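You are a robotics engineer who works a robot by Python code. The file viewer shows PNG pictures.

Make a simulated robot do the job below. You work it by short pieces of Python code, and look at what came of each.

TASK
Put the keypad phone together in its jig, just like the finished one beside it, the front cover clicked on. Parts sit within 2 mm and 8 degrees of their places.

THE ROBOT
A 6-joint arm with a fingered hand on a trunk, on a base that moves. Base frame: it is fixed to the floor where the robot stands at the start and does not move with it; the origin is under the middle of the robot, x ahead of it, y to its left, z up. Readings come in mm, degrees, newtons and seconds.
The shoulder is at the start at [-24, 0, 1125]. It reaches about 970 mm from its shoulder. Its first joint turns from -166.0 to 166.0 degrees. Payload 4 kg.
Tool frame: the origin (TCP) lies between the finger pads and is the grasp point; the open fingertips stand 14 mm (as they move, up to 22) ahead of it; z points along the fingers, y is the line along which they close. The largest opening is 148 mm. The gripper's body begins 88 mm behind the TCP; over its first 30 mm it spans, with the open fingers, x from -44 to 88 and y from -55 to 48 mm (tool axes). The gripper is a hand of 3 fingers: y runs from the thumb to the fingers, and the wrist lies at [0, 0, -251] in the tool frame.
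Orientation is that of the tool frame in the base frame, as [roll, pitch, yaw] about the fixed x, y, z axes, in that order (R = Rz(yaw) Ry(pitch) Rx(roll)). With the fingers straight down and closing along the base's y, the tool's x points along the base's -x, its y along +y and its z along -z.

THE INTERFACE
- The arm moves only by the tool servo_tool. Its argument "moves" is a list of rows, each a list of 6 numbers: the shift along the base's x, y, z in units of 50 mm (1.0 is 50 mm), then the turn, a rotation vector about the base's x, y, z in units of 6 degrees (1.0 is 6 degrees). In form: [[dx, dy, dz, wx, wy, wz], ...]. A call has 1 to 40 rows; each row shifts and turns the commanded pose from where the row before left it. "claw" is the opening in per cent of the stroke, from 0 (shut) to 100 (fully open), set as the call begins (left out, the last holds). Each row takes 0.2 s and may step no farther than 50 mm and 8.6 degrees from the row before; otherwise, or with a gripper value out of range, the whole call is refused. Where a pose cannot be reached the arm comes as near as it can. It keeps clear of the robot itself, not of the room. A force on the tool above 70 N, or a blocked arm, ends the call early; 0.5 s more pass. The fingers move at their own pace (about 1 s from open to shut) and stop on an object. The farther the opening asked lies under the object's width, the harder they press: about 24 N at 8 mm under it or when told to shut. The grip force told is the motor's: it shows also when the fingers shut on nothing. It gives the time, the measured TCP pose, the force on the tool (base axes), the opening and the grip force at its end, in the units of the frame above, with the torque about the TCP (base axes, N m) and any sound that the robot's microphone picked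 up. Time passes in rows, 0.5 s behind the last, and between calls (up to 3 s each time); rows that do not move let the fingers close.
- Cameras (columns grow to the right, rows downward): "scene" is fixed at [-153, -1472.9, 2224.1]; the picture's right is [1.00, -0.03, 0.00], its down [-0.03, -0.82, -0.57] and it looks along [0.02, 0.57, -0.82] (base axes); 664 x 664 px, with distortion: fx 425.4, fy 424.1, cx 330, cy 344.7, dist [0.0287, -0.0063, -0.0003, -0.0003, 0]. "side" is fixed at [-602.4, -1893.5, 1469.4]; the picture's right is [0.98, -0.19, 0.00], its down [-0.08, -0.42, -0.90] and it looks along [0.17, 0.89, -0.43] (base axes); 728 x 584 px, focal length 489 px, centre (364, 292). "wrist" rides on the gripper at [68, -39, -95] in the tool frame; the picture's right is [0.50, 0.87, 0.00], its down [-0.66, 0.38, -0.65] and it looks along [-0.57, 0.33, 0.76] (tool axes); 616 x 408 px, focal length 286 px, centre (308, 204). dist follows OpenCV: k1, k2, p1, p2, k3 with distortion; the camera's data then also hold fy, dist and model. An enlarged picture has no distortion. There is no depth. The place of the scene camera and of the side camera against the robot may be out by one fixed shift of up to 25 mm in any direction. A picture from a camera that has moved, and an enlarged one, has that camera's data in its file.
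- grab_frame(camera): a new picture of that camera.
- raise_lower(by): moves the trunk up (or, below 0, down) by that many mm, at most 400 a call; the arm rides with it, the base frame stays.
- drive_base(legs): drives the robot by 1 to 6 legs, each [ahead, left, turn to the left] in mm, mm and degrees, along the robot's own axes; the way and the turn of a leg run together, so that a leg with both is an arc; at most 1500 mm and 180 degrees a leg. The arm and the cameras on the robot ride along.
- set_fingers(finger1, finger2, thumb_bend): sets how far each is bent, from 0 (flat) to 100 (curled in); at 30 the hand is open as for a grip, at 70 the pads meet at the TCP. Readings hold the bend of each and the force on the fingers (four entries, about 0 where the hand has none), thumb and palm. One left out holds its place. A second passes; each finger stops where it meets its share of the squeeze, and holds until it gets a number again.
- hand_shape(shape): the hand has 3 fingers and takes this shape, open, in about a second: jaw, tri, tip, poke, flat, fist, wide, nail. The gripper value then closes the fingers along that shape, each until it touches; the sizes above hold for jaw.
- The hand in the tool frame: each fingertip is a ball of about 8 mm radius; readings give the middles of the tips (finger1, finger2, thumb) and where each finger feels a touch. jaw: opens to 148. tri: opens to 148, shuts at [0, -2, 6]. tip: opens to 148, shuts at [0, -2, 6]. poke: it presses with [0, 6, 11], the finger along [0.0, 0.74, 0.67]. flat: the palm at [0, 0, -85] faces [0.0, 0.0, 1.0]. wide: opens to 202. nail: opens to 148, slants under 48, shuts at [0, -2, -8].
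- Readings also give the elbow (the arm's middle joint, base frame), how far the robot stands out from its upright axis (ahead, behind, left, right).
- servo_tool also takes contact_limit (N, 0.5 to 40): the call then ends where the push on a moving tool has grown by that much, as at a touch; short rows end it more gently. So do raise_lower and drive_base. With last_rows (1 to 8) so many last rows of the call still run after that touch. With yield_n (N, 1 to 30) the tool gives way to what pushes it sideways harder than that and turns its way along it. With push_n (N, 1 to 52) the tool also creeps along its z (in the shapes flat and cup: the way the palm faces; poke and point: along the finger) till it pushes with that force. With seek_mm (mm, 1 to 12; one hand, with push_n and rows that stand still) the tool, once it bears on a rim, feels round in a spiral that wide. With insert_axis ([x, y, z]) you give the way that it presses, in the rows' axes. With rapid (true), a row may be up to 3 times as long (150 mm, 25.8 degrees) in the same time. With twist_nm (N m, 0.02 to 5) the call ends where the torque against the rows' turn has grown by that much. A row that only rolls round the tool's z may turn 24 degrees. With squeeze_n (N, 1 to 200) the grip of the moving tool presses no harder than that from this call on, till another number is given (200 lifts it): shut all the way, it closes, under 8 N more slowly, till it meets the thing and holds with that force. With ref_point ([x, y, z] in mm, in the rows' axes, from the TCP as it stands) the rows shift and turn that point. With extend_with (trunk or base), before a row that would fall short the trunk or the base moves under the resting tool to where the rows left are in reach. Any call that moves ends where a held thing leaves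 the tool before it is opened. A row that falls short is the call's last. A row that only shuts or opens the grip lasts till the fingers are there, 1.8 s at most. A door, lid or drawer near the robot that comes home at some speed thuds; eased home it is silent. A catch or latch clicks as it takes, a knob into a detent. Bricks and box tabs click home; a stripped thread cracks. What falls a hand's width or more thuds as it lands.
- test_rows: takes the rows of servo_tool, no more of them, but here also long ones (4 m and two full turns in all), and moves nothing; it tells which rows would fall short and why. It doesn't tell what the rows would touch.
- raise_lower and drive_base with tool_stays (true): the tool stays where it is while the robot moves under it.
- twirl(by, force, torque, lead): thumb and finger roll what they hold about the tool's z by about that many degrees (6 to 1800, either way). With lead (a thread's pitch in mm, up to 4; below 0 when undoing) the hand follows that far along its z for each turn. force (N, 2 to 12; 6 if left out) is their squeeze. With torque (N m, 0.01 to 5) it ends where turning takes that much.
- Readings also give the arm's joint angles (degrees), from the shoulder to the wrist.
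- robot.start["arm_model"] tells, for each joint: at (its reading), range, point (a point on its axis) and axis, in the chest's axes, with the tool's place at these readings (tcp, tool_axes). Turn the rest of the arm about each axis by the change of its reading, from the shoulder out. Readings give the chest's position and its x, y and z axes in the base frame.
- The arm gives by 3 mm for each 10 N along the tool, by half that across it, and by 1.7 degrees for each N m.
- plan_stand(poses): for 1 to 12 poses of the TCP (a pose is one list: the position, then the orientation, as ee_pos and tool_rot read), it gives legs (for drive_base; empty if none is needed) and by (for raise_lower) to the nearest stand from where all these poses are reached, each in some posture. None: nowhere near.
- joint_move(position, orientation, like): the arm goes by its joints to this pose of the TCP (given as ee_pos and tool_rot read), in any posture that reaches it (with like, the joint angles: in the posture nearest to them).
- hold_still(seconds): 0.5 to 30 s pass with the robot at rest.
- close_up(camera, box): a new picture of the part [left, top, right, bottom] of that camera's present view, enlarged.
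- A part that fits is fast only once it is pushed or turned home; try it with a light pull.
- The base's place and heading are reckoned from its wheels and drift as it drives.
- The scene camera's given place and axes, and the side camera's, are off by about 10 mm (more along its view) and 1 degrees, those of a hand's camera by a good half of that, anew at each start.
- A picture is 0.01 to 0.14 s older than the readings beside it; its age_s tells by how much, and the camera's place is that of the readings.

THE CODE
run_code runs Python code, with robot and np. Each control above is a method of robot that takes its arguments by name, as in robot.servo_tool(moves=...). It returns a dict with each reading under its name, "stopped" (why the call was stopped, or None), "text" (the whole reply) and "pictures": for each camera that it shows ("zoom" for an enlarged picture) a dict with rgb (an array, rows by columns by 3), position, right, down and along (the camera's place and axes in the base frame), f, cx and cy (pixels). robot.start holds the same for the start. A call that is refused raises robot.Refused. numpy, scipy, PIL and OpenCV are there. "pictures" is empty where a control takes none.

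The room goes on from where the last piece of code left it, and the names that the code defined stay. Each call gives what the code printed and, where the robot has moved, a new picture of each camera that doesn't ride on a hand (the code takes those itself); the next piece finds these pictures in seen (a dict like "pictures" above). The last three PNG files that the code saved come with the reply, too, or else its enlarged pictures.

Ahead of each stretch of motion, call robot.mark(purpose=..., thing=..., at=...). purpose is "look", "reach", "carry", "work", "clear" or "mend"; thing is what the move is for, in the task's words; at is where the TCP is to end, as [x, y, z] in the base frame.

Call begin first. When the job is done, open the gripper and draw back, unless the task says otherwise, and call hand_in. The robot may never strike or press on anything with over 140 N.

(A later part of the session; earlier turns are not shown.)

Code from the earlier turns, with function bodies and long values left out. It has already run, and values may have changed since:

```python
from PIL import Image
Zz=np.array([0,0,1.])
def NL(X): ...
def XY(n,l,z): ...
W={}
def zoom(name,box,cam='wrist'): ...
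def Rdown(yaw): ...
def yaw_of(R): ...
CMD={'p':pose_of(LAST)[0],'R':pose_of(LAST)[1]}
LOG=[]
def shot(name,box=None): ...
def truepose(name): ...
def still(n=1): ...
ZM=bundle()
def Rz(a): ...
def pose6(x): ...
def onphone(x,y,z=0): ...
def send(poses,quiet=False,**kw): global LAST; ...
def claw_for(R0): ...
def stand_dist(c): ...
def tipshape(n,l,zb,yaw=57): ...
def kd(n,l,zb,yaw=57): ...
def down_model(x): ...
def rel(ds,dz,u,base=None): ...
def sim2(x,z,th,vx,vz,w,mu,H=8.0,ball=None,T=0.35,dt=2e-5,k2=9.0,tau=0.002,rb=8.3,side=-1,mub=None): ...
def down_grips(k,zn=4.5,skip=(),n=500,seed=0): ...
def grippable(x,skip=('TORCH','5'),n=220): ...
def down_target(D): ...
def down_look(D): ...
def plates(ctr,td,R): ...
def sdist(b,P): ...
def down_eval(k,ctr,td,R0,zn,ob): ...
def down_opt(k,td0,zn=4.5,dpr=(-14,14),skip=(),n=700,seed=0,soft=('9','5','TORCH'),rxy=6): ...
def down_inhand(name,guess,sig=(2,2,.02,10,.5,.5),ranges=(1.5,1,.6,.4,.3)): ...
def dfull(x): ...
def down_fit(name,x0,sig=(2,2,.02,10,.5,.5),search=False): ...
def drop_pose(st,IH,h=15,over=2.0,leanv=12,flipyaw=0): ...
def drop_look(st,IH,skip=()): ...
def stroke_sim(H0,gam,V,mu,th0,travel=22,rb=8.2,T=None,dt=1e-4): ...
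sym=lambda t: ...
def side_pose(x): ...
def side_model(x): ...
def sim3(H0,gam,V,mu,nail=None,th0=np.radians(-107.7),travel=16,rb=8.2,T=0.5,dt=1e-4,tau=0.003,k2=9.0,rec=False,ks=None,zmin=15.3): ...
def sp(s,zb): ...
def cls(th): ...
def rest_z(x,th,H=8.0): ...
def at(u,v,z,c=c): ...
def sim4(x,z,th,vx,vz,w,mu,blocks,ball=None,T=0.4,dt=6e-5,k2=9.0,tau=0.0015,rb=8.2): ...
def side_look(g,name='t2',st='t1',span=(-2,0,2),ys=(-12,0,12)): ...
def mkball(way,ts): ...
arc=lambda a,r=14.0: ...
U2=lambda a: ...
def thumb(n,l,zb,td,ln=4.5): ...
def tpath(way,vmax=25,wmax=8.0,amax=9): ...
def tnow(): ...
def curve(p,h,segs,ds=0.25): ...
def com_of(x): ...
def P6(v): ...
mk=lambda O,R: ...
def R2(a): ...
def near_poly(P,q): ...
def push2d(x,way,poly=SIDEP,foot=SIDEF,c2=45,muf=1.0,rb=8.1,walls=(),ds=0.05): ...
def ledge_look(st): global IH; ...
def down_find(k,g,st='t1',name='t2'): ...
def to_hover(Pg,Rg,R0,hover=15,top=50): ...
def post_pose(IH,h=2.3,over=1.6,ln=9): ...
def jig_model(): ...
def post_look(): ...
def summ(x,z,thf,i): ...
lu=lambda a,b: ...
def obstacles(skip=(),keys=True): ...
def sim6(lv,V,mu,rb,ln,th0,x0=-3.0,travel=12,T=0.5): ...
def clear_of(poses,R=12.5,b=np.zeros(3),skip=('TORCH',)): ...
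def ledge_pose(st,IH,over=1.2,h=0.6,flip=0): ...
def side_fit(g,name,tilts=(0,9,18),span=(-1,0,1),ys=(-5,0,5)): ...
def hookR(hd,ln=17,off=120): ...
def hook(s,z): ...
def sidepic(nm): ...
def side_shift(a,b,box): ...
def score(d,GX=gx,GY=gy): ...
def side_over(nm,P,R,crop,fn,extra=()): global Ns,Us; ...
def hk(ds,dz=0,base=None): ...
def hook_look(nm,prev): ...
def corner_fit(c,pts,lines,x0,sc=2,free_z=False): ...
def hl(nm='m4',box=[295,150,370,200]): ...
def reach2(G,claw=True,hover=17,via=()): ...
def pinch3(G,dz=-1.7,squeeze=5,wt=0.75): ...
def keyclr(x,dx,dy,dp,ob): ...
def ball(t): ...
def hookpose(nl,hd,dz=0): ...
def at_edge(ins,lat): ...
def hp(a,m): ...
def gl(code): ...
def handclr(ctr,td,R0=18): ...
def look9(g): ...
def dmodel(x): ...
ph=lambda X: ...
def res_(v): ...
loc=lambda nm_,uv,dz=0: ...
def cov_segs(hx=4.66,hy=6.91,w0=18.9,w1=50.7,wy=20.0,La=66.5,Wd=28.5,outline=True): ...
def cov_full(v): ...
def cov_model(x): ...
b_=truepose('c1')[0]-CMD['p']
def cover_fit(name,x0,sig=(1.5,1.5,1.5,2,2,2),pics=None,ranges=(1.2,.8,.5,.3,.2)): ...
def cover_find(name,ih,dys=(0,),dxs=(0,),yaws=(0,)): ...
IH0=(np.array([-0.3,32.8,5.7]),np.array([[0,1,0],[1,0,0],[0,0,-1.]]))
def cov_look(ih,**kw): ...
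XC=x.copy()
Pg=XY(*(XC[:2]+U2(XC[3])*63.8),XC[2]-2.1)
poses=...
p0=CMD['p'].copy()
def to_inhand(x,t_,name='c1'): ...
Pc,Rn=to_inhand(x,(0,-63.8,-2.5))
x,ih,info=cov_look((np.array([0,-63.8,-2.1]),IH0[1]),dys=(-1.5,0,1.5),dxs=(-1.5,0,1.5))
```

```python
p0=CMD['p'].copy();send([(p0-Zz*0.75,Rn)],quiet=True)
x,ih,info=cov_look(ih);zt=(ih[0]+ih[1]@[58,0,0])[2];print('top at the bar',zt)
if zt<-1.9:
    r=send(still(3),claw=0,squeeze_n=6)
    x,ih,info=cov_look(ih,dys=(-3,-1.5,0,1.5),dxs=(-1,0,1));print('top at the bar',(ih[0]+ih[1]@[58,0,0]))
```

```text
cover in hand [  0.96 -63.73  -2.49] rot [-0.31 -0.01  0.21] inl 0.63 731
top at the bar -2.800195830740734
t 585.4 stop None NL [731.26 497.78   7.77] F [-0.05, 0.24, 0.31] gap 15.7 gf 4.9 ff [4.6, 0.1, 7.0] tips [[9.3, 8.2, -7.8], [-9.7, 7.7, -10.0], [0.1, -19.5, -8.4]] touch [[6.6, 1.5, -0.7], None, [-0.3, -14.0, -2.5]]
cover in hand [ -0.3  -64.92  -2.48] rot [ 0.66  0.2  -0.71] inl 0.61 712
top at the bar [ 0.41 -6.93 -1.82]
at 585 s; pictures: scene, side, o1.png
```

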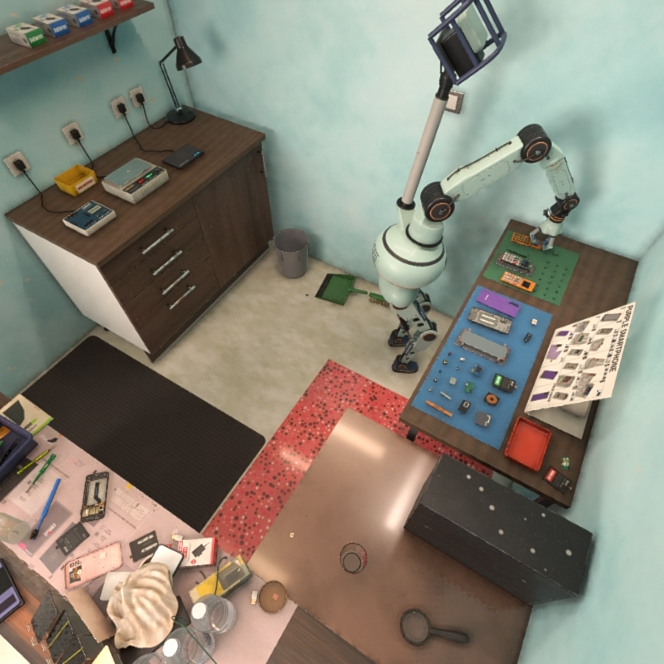

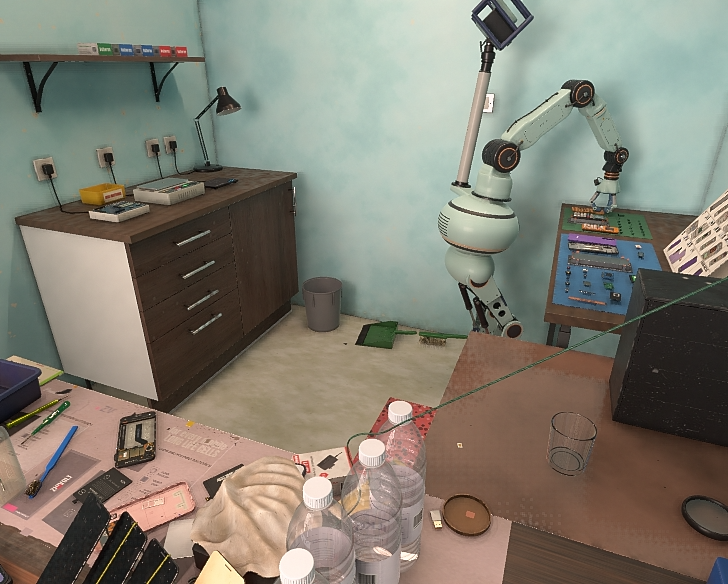

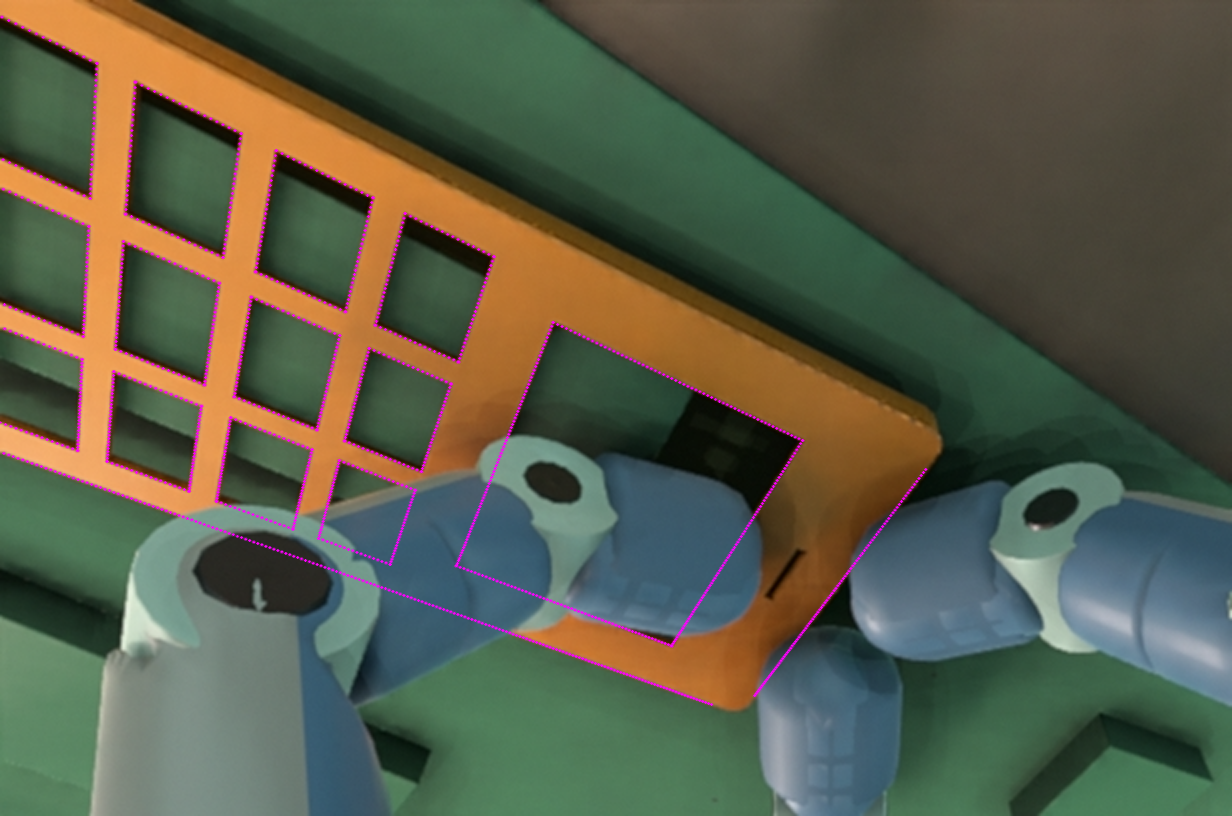

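```python
r=send(still(2))
x,ih,info=cov_look(ih,dys=(-3,-1.5,0,1.5),dxs=(-1,0,1));print('top at the bar',(ih[0]+ih[1]@[58,0,0]))
shot('c2',[240,170,380,263]);Image.fromarray(W['c2']['rgb']).resize((1232,816),Image.LANCZOS).save('o2.png')
p=zoom('sF',[585,198,615,222],'side');Image.fromarray(p['rgb']).save('o3.png')
```

```text
t 586.0 stop None NL [731.35 497.84   7.67] F [-0.42, 0.18, 0.37] gap 15.4 gf 5.1 ff [4.8, 0.1, 7.3] tips [[9.3, 8.2, -7.8], [-9.0, 6.1, -10.5], [0.0, -18.1, -8.4]] touch [[7.0, 1.5, -1.3], None, [0.2, -14.4, -1.3]]
cover in hand [ -0.54 -64.77  -2.73] rot [ 1.04  0.32 -0.98] inl 0.61 710
top at the bar [ 0.45 -6.79 -1.67]
at 586 s; pictures: scene, side, o1.png, o2.png, o3.png
```

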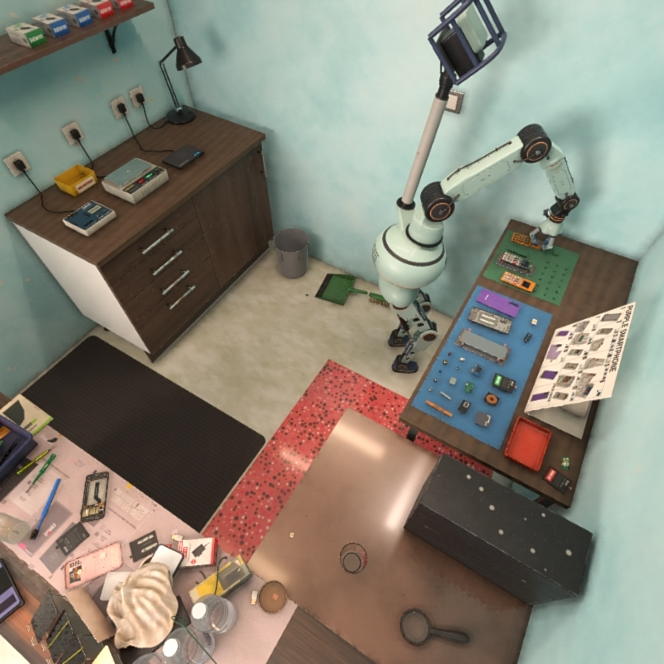

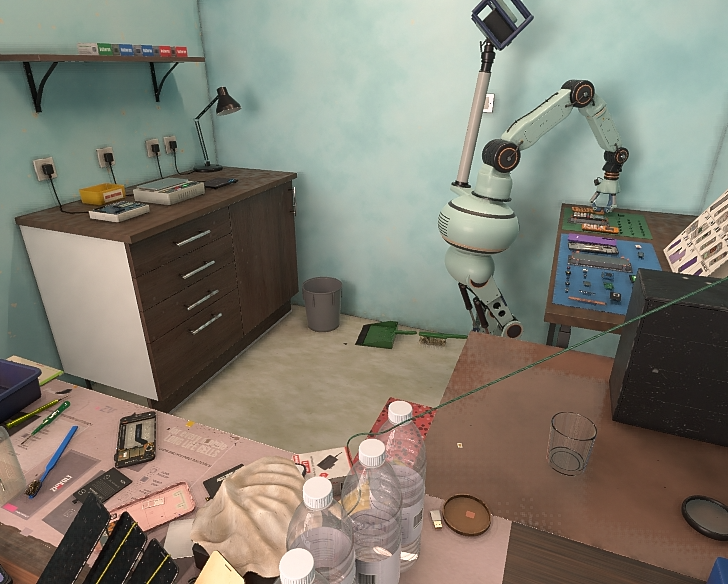

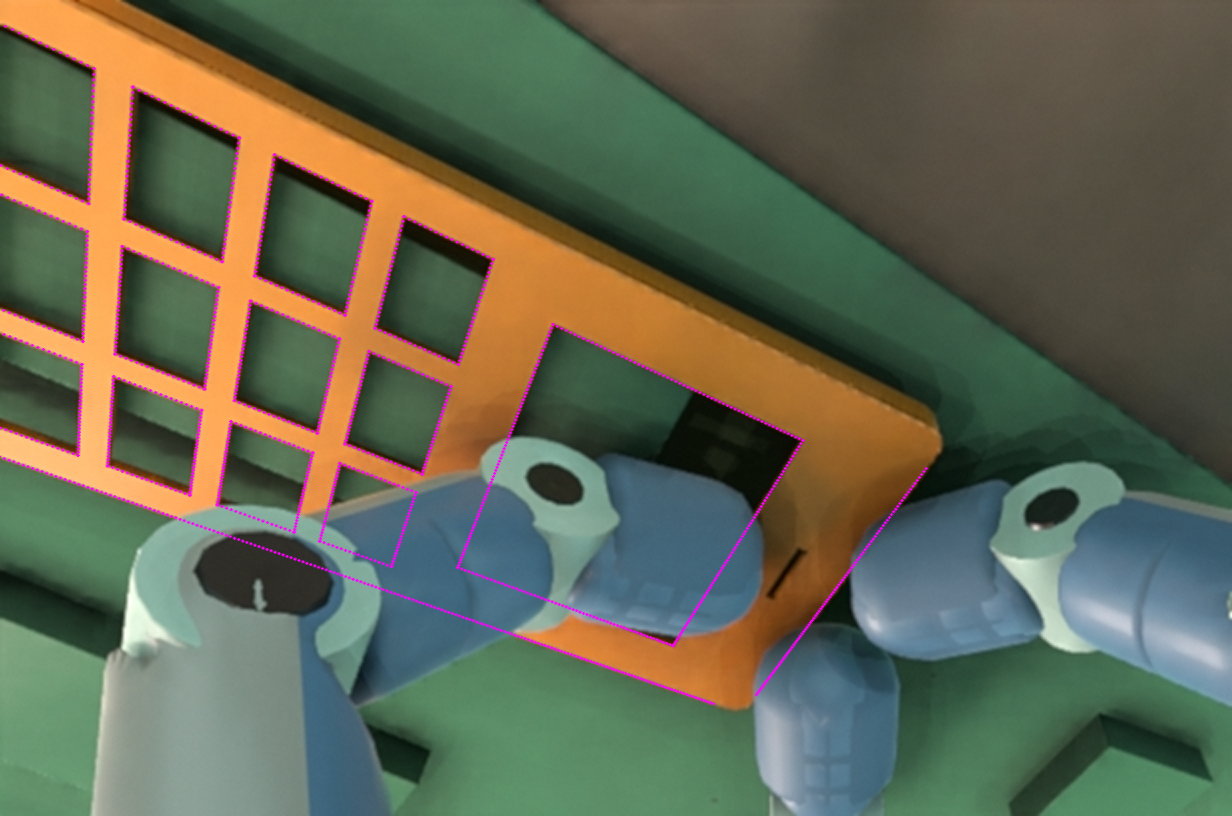

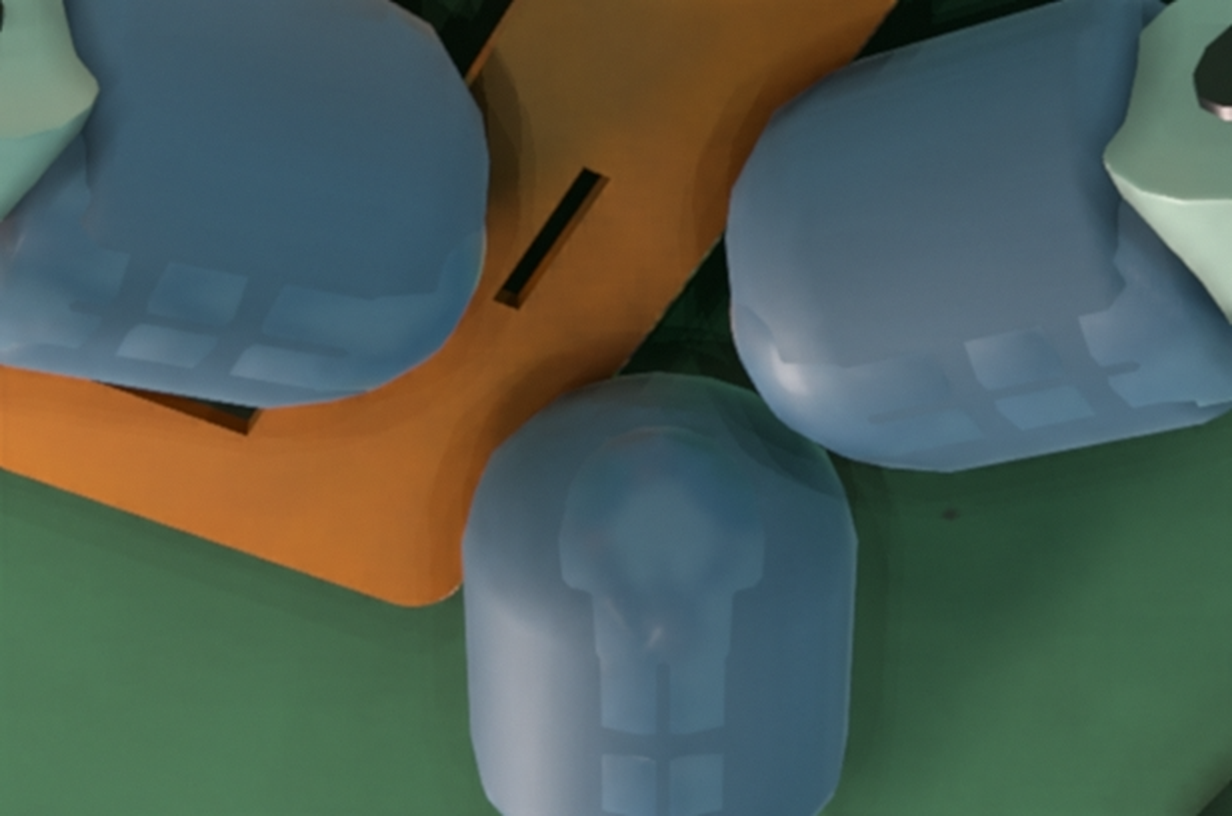

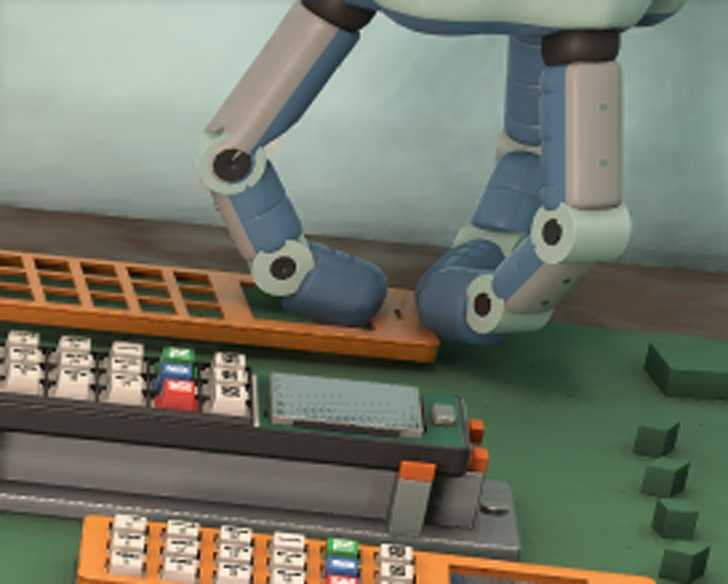

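```python
p0=CMD['p'].copy();robot.mark(purpose='carry',thing='front cover',at=onphone(64.8,0,5.3)[0].tolist())
r=send([(p0+Zz*h_,Rn) for h_ in (0.8,2.2,4.2,6.2,7.5)])
p=zoom('sF',[570,196,615,226],'side');Image.fromarray(p['rgb']).save('o3.png')
x,ih,info=cov_look(ih,dys=(-1.5,0,1.5),dxs=(-2,0,2));print('top at the bar',(ih[0]+ih[1]@[58,0,0]),x-[0,0,ZM,0,0,0])
```

```text
t 587.4 stop None NL [730.56 498.87  14.27] F [0.8, -0.8, 0.1] gap 14.6 gf 4.1 ff [5.1, 0.1, 9.1] tips [[10.4, 7.5, -7.8], [-9.0, 6.1, -10.5], [-0.2, -19.0, -8.0]] touch [[8.1, 1.4, -1.2], None, [0.1, -13.6, -1.3]]
cover in hand [ -2.36 -64.97  -1.34] rot [-0.27  0.27 -3.  ] inl 0.62 711
top at the bar [ 0.68 -7.05 -1.61] [666.68 491.29  16.16   6.67   0.56  -0.11]
at 587 s; pictures: scene, side, o3.png, o1.png
```

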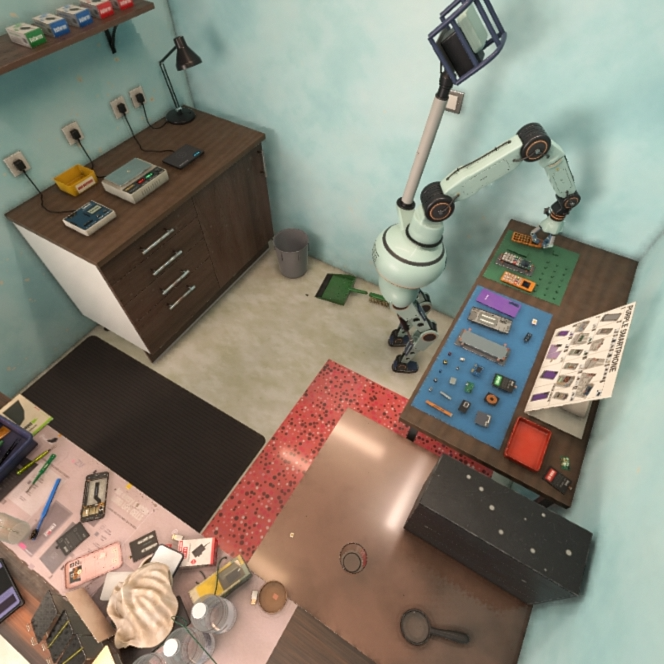

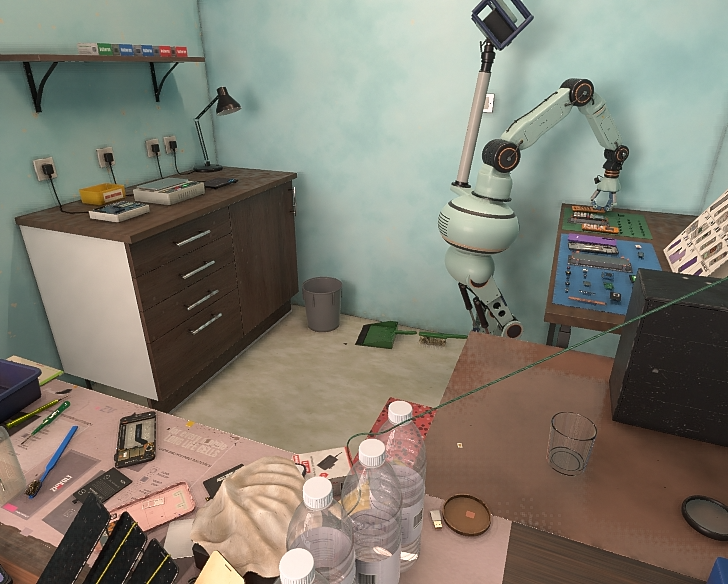

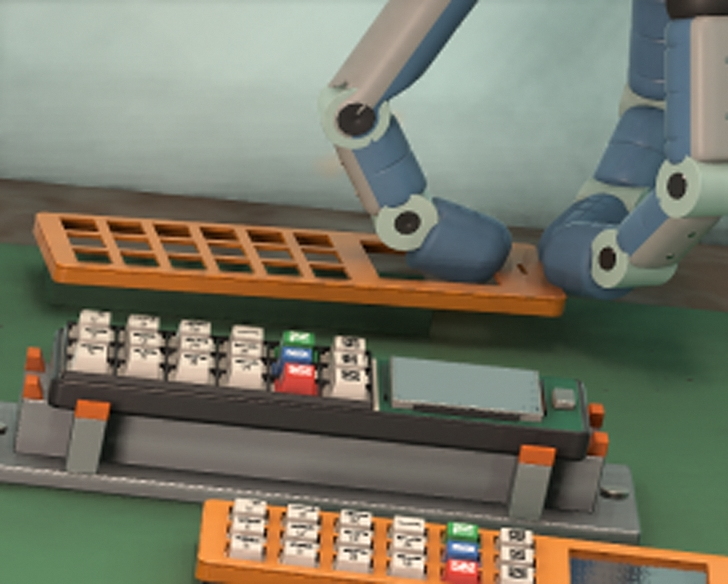

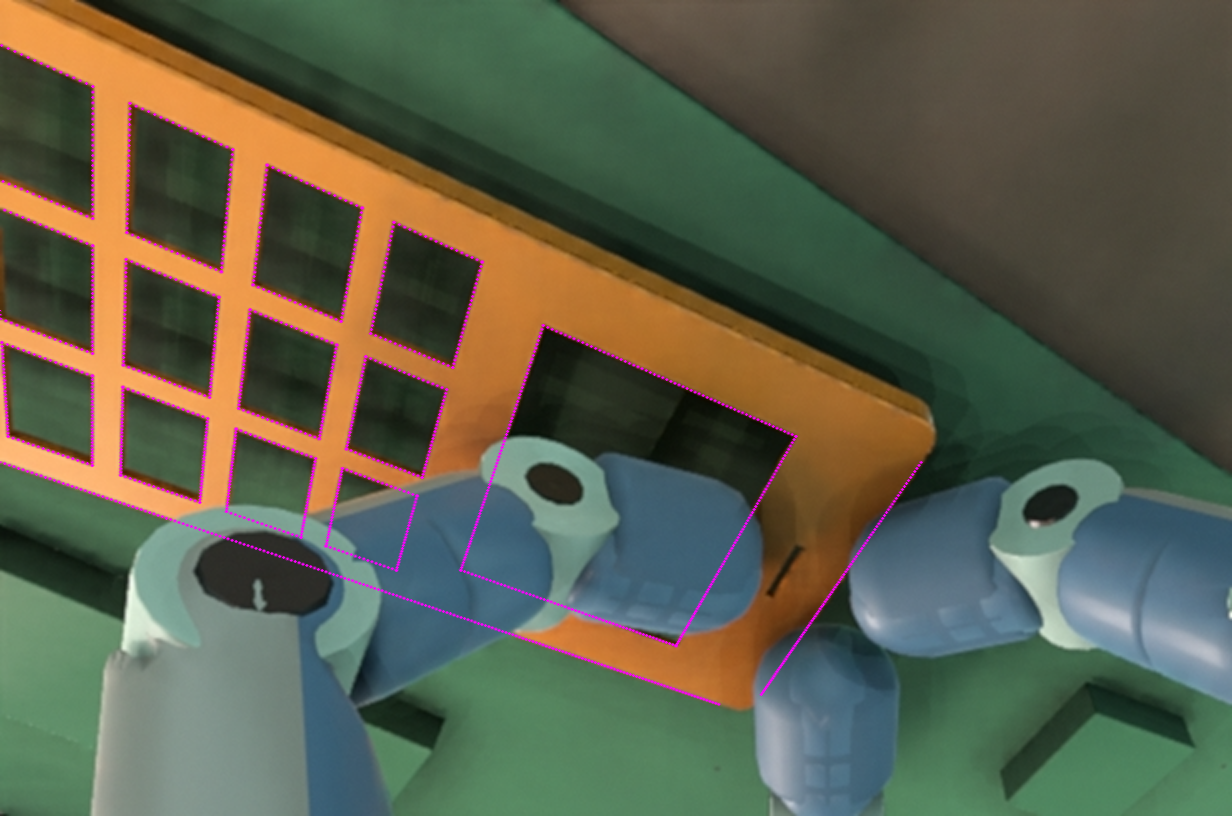

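```python
x,ih,info=cov_look(ih,dys=(0,),dxs=(-4,-2,0),yaws=(-3,-1.5,0));print(x-[0,0,ZM,0,0,0])
P,R=truepose('c1');dyw=3.4-x[3]-0.8;O,Ro=pose6(x)
Rn2=Rdown(yaw_of(CMD['R'])+dyw);Onew=P+Rz(dyw+0.8)@(O-P);want=XY(666.9,493.8,ZM+9.4);Pc=CMD['p']+want-Onew;Pc[2]=CMD['p'][2]-7.3;print(dyw,Pc-CMD['p'])
p0=CMD['p'].copy();y0=yaw_of(CMD['R'])
robot.mark(purpose='mend',thing='front cover, pinched anew with all three nails',at=(Pc+b_).tolist())
r=send([(np.r_[(p0+(Pc-p0)*u_)[:2],p0[2]+(Pc-p0)[2]*t_],Rdown(y0+dyw*u_)) for u_,t_ in ((.5,0),(1,.15),(1,.5),(1,.85),(1,1))])
x,ih,info=cov_look(ih,dys=(0,),dxs=(-2,0,2),yaws=(-1.5,0,1.5));print(x-[0,0,ZM,0,0,0])
```

```text
cover in hand [ -2.35 -64.97  -1.35] rot [-0.27  0.27 -3.  ] inl 0.62 711
[666.68 491.29  16.17   6.67   0.56  -0.11]
-4.067656639771762 [-0.24 -1.26 -7.3 ]
t 588.8 stop None NL [733.62 498.     7.37] F [0.3, 0.1, -0.3] gap 14.7 gf 4.6 ff [5.4, 0.0, 8.9] tips [[10.4, 7.5, -7.8], [-9.0, 6.1, -10.5], [-0.5, -18.0, -7.3]] touch [[8.1, 1.0, -0.5], None, [0.3, -14.3, -1.9]]
cover in hand [ -2.58 -64.87  -2.08] rot [ 0.49  0.1  -3.24] inl 0.61 703
[666.97 494.55   9.76   2.77   0.36   0.79]
at 589 s; pictures: scene, side, o1.png
```

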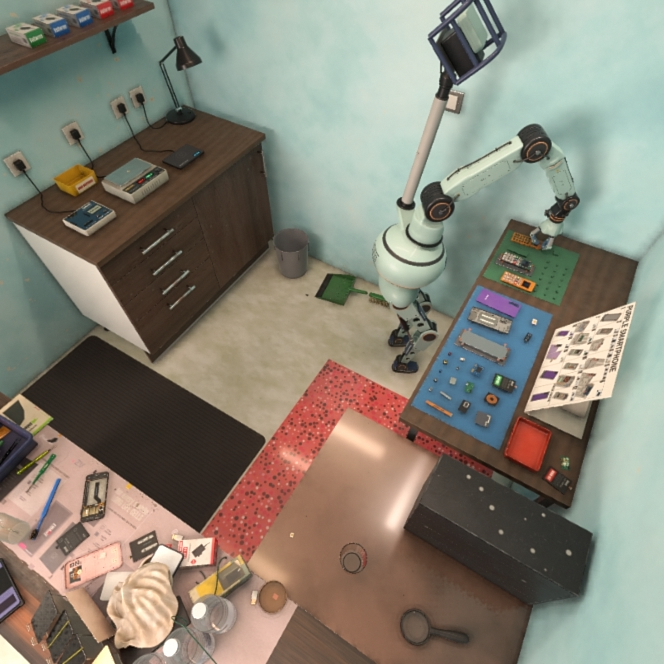

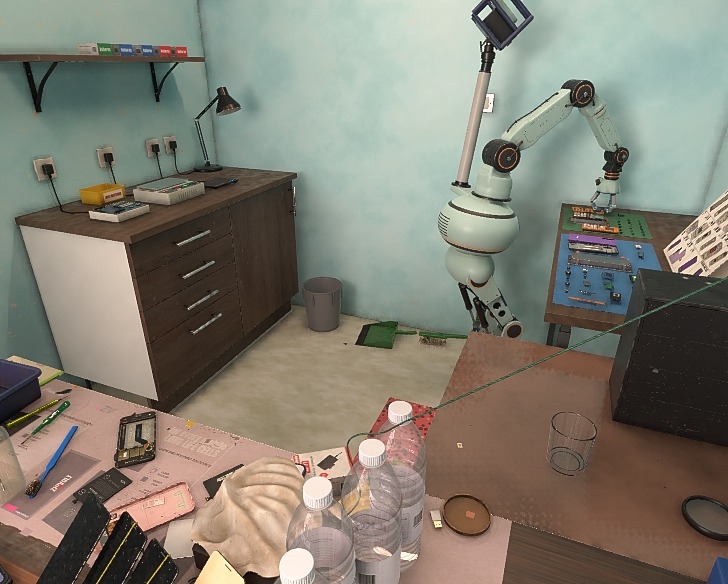

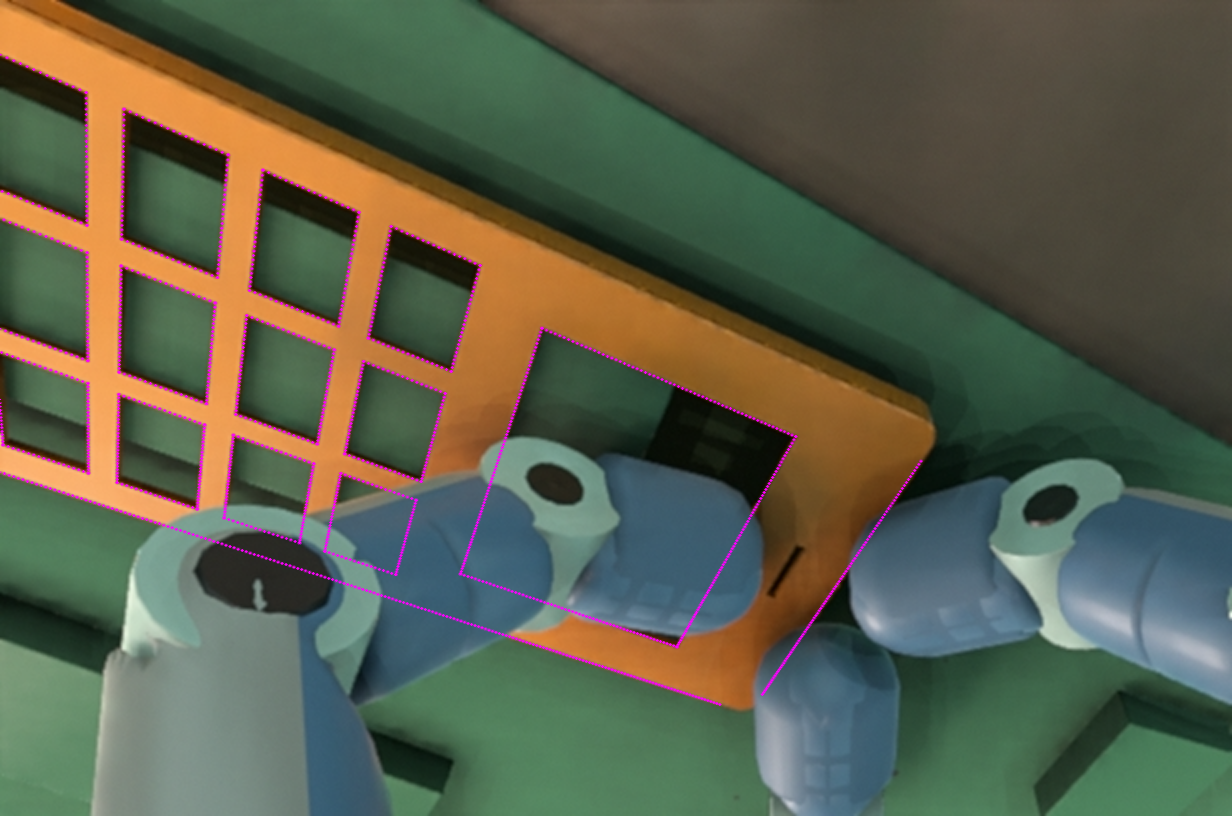

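```python
r=send(still(2),claw=claw_for(22))
x,ih,info=cov_look(ih,dys=(-2,0,2),dxs=(-2,0,2),yaws=(-1.5,0,1.5));print(x-[0,0,ZM,0,0,0]);print('bar',ih[0]+ih[1]@[58,0,0])
```

```text
t 590.0 stop None NL [733.62 498.     7.27] F [-0.07, 0.04, 0.04] gap 29.9 gf 0.0 ff [0.0, 0.0, 4.9] tips [[18.8, 11.0, -7.8], [-18.8, 10.7, -8.6], [0.7, -26.0, -8.5]] touch [None, None, [0.9, -22.7, -1.8]]
cover in hand [ -2.37 -62.74  -2.04] rot [ 0.53  0.05 -3.56] inl 0.36 408
[669.1  494.73   9.7    3.1    0.33   0.82]
bar [ 1.23 -4.86 -1.51]
at 590 s; pictures: scene, side, o1.png
```

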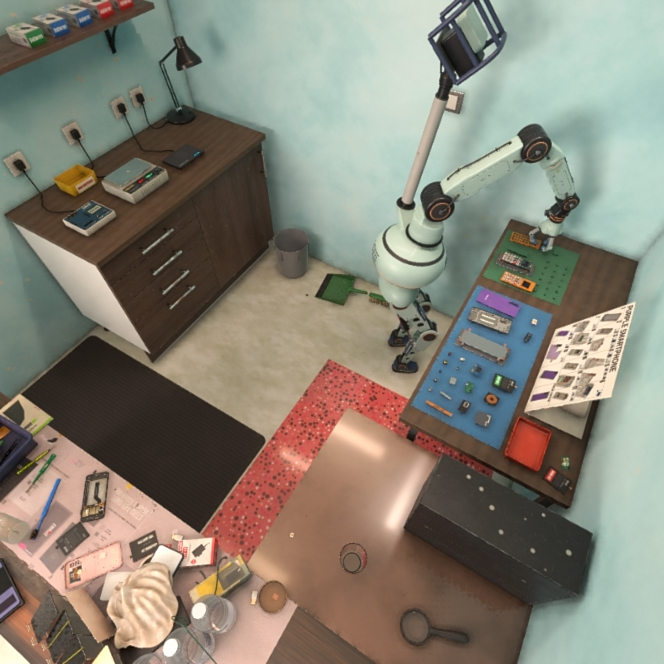

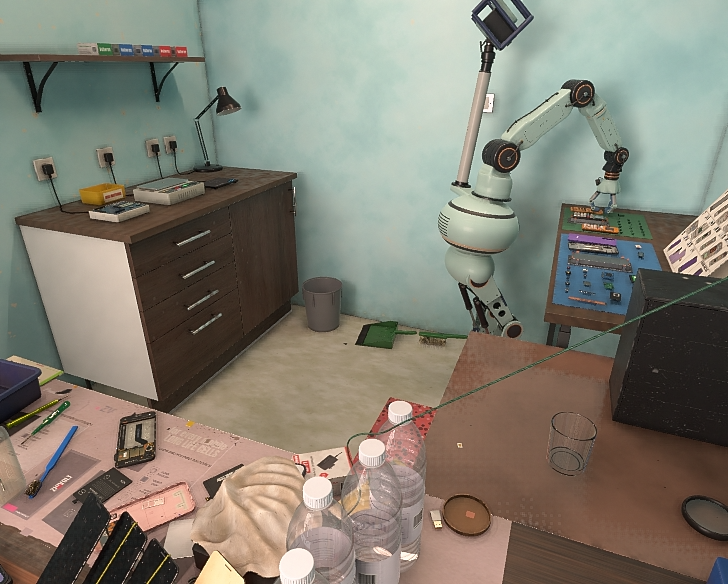

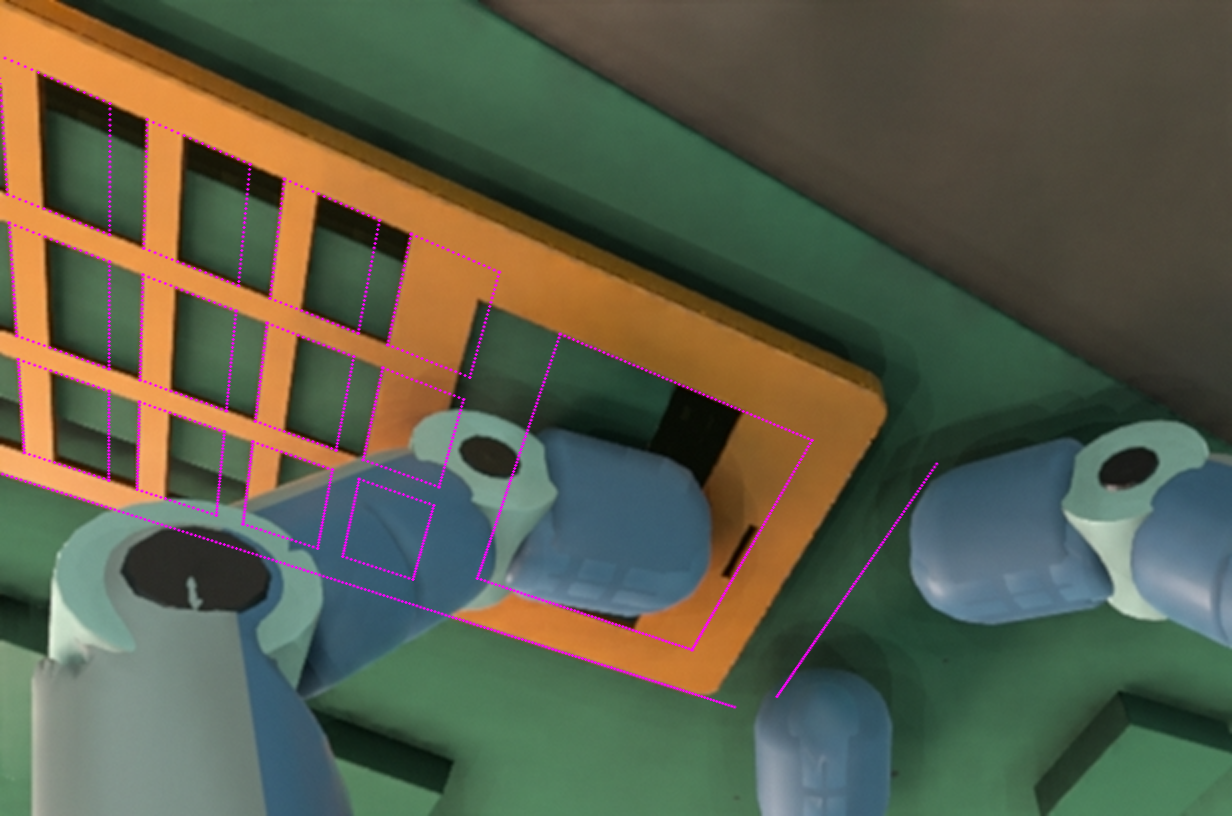

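```python
import time, inspect
print(ih, x)
ih=(np.array([-2.6,-73,-2.]),Rz(-3.4)@IH0[1])
x,ih,info=cov_look(ih,dys=(-1,0,1),dxs=(-1,0,1),yaws=(-1,0,1))
print(x, NL(pose6(x)[0])-[0,0,ZM])
p=zoom('s1',[560,190,625,232],'side');Image.fromarray(p['rgb']).save('o2.png')
p=shot('w0');Image.fromarray(p['rgb']).resize((1232,816)).save('o3.png')
```

```text
(array([ -2.37, -62.74,  -2.04]), array([[ 0.06,  1.  , -0.  ],
       [ 1.  , -0.06,  0.01],
       [ 0.01, -0.  , -1.  ]])) [669.1  494.73 861.03   3.1    0.33   0.82]
cover in hand [ -2.69 -71.89  -2.49] rot [ 0.43  0.26 -3.6 ] inl 0.55 630
[659.95 494.48 861.52   3.15   0.53   0.71] [659.95 494.48  10.19]
at 590 s; pictures: o1.png, o2.png, o3.png
```

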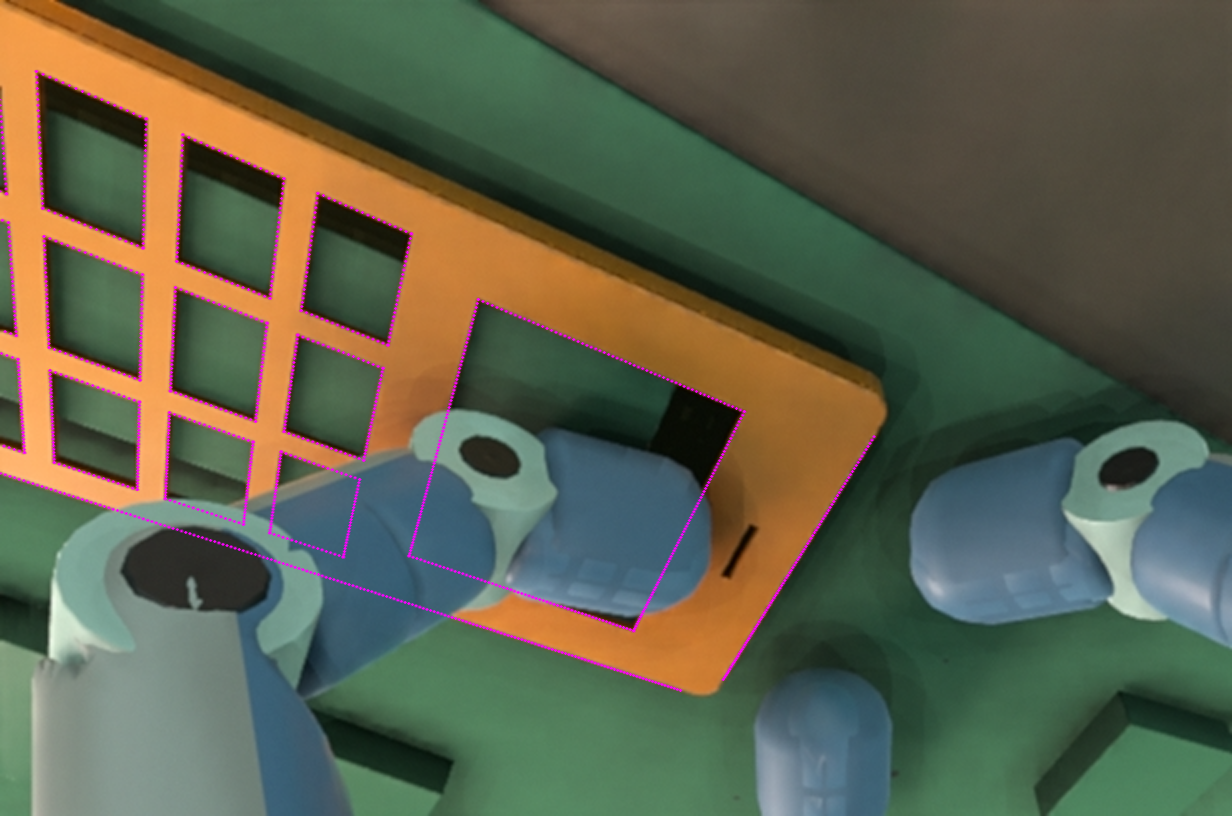

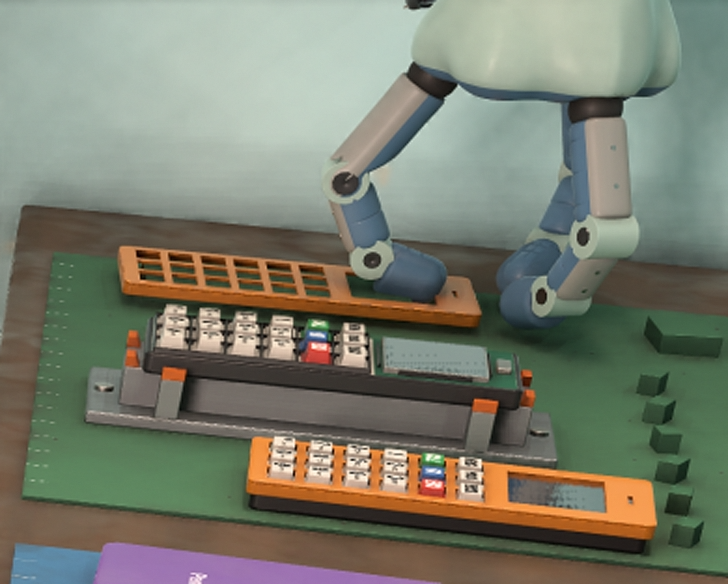

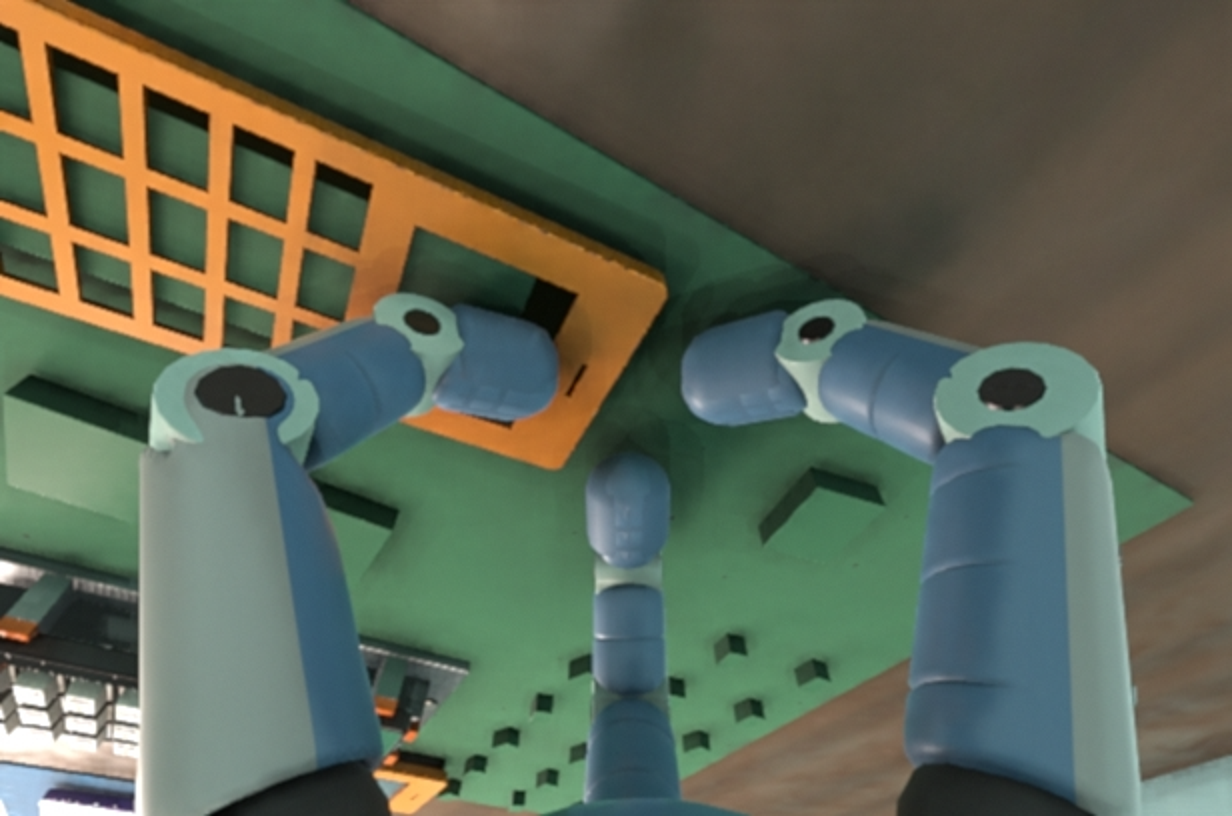

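```python
for (P,R),kw,r in LOG[-16:]:
    print(r['t'],(NL(P)-[0,0,ZM]).round(1),round(yaw_of(R),1),kw,'F',r.get('mean force',r['contact_force']),'gap',r['finger_gap'],'gf',r['gripper_force'],'ff',[r['finger forces'][i] for i in (0,1,4)],'\n   tips',r['fingertips'],'touch',r.get('touch'),r['bend'])
```

```text
569.5 [620.4 493.   15. ] 61.2 {} F [1.0, 0.5, 2.5] gap 86.3 gf 0.0 ff [0.7, 1.9, 0.0] 
   tips [[43.8, 25.7, 6.0], [-43.6, 25.9, 6.2], [-0.1, -50.9, 6.2]] touch [[45.6, 26.4, 14.7], [-45.9, 25.5, 15.1], None] [47.0, 47.0, 46.0]
571.0 [620.4 493.   14.4] 61.2 {'claw': 0, 'squeeze_n': 8} F [0.23, -0.24, 5.53] gap 60.7 gf 0.0 ff [5.1, 1.1, 0.5] 
   tips [[35.7, 20.6, 7.0], [-36.7, 21.1, 4.6], [-0.4, -35.0, 6.1]] touch [[35.9, 20.7, 15.0], [-37.0, 18.8, 13.3], [-1.9, -30.5, 9.0]] [52.0, 51.0, 56.0]
571.9 [620.4 493.   14.4] 61.2 {} F [-0.69, 0.42, 5.56] gap 52.0 gf 1.6 ff [0.2, 0.2, 7.0] 
   tips [[37.4, 20.6, 6.9], [-36.8, 21.4, 5.6], [-0.1, -25.6, 5.4]] touch [None, None, [-0.9, -26.9, 13.7]] [52.0, 51.0, 61.0]
572.6 [620.4 493.   14.4] 61.2 {} F [-1.9, 1.84, 5.28] gap 49.5 gf 7.6 ff [8.2, 7.3, 7.0] 
   tips [[34.5, 18.2, 5.3], [-35.1, 19.4, 4.4], [-0.2, -22.8, 4.2]] touch [[29.1, 18.9, 8.1], [-30.0, 20.1, 8.0], [0.0, -17.6, 5.9]] [54.0, 53.0, 61.0]
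574.1 [619.2 493.   20. ] 61.2 {} F [-1.7, 0.5, 6.1] gap 44.8 gf 5.0 ff [2.1, 4.8, 1.7] 
   tips [[31.7, 16.0, 5.2], [-32.5, 16.3, 5.2], [0.1, -21.1, 4.9]] touch [[28.0, 16.2, 9.9], [-30.9, 18.3, 11.1], [0.0, -17.1, 11.0]] [55.0, 55.0, 62.0]
576.0 [728.2 499.8  40.1] 59.9 {'claw': 54.054054054054056} F [-0.2, -0.8, 0.2] gap 80.6 gf 0.1 ff [0.1, 0.0, 0.1] 
   tips [[41.8, 24.9, 5.9], [-41.7, 24.0, 6.1], [0.3, -48.6, 6.0]] touch None [48.0, 48.0, 48.0]
578.8 [732.9 497.1  17.3] 59.7 {'claw': 18.91891891891892} F [-7.5, 4.6, 6.0] gap 46.2 gf 4.6 ff [0.0, 0.0, 13.2] 
   tips [[20.8, 12.4, -7.8], [-21.3, 12.4, -7.5], [-0.2, -47.0, -0.2]] touch [None, None, [-2.6, -49.2, 8.7]] [66.0, 66.0, 40.0]
580.4 [732.9 497.1  29.3] 59.7 {'claw': 56.75675675675676} F [-0.6, -0.3, -0.2] gap 83.3 gf 0.1 ff [0.0, 0.0, 0.0] 
   tips [[42.5, 24.6, 6.6], [-42.7, 24.5, 6.0], [0.2, -48.5, 5.7]] touch None [48.0, 48.0, 47.0]
582.0 [732.9 497.1  29.3] 59.7 {'claw': 18.91891891891892, 'squeeze_n': 8} F [-0.13, -0.02, 0.09] gap 29.3 gf 0.2 ff [0.0, 0.1, 0.0] 
   tips [[19.3, 10.9, -8.8], [-19.2, 11.2, -7.6], [-0.4, -23.4, -8.4]] touch None [68.0, 68.0, 55.0]
583.4 [732.3 498.6   9. ] 60.6 {} F [-0.3, 0.0, 0.5] gap 29.2 gf 0.0 ff [0.0, 0.0, 0.1] 
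   tips [[18.6, 10.8, -8.7], [-19.2, 11.2, -7.6], [-0.3, -21.3, -8.8]] touch None [68.0, 67.0, 56.0]
583.9 [732.3 498.6   8.3] 60.6 {} F [0.4, -0.9, 0.5] gap 29.2 gf 0.1 ff [0.1, 0.1, 0.1] 
   tips [[18.6, 10.8, -8.7], [-19.2, 11.2, -7.6], [-0.3, -21.3, -8.8]] touch None [68.0, 67.0, 56.0]
585.4 [732.3 498.6   8.3] 60.6 {'claw': 0, 'squeeze_n': 6} F [-0.05, 0.24, 0.31] gap 15.7 gf 4.9 ff [4.6, 0.1, 7.0] 
   tips [[9.3, 8.2, -7.8], [-9.7, 7.7, -10.0], [0.1, -19.5, -8.4]] touch [[6.6, 1.5, -0.7], None, [-0.3, -14.0, -2.5]] [73.0, 73.0, 57.0]
586.0 [732.3 498.6   8.3] 60.6 {} F [-0.42, 0.18, 0.37] gap 15.4 gf 5.1 ff [4.8, 0.1, 7.3] 
   tips [[9.3, 8.2, -7.8], [-9.0, 6.1, -10.5], [0.0, -18.1, -8.4]] touch [[7.0, 1.5, -1.3], None, [0.2, -14.4, -1.3]] [73.0, 74.0, 57.0]
587.4 [732.3 498.6  15.8] 60.6 {} F [0.8, -0.8, 0.1] gap 14.6 gf 4.1 ff [5.1, 0.1, 9.1] 
   tips [[10.4, 7.5, -7.8], [-9.0, 6.1, -10.5], [-0.2, -19.0, -8.0]] touch [[8.1, 1.4, -1.2], None, [0.1, -13.6, -1.3]] [73.0, 74.0, 57.0]
588.8 [732.8 497.4   8.5] 56.5 {} F [0.3, 0.1, -0.3] gap 14.7 gf 4.6 ff [5.4, 0.0, 8.9] 
   tips [[10.4, 7.5, -7.8], [-9.0, 6.1, -10.5], [-0.5, -18.0, -7.3]] touch [[8.1, 1.0, -0.5], None, [0.3, -14.3, -1.9]] [73.0, 74.0, 57.0]
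590.0 [732.8 497.4   8.5] 56.5 {'claw': 18.91891891891892} F [-0.07, 0.04, 0.04] gap 29.9 gf 0.0 ff [0.0, 0.0, 4.9] 
   tips [[18.8, 11.0, -7.8], [-18.8, 10.7, -8.6], [0.7, -26.0, -8.5]] touch [None, None, [0.9, -22.7, -1.8]] [68.0, 68.0, 53.0]
at 590 s; pictures: none, as the robot has not moved
```

```python
robot.mark(purpose='reach',thing='front cover',at=[float(v) for v in CMD['p']])
r=send(still(2),claw=0,squeeze_n=3.5)
ih=(np.array([-2.6,-65,-2.2]),Rz(-3.4)@IH0[1])
x,ih,info=cov_look(ih,dys=(-2,-1,0,1,2),dxs=(0,1.2,2.4),yaws=(0,1.5,3))
print(x)
```

```text
t 592.1 stop None NL [733.46 497.89   7.47] F [-0.2, 0.13, 0.14] gap 11.1 gf 3.3 ff [0.0, 0.0, 6.9] tips [[6.7, 3.9, -6.8], [-6.2, 4.3, -7.8], [-0.4, -21.4, -8.0]] touch [None, None, [1.0, -17.7, -2.2]]
cover in hand [ -2.11 -65.38  -1.81] rot [ 0.12 -0.17 -2.92] inl 0.4 453
[666.46 495.02 860.83   2.46   0.07   0.45]
at 592 s; pictures: scene, side, o1.png
```

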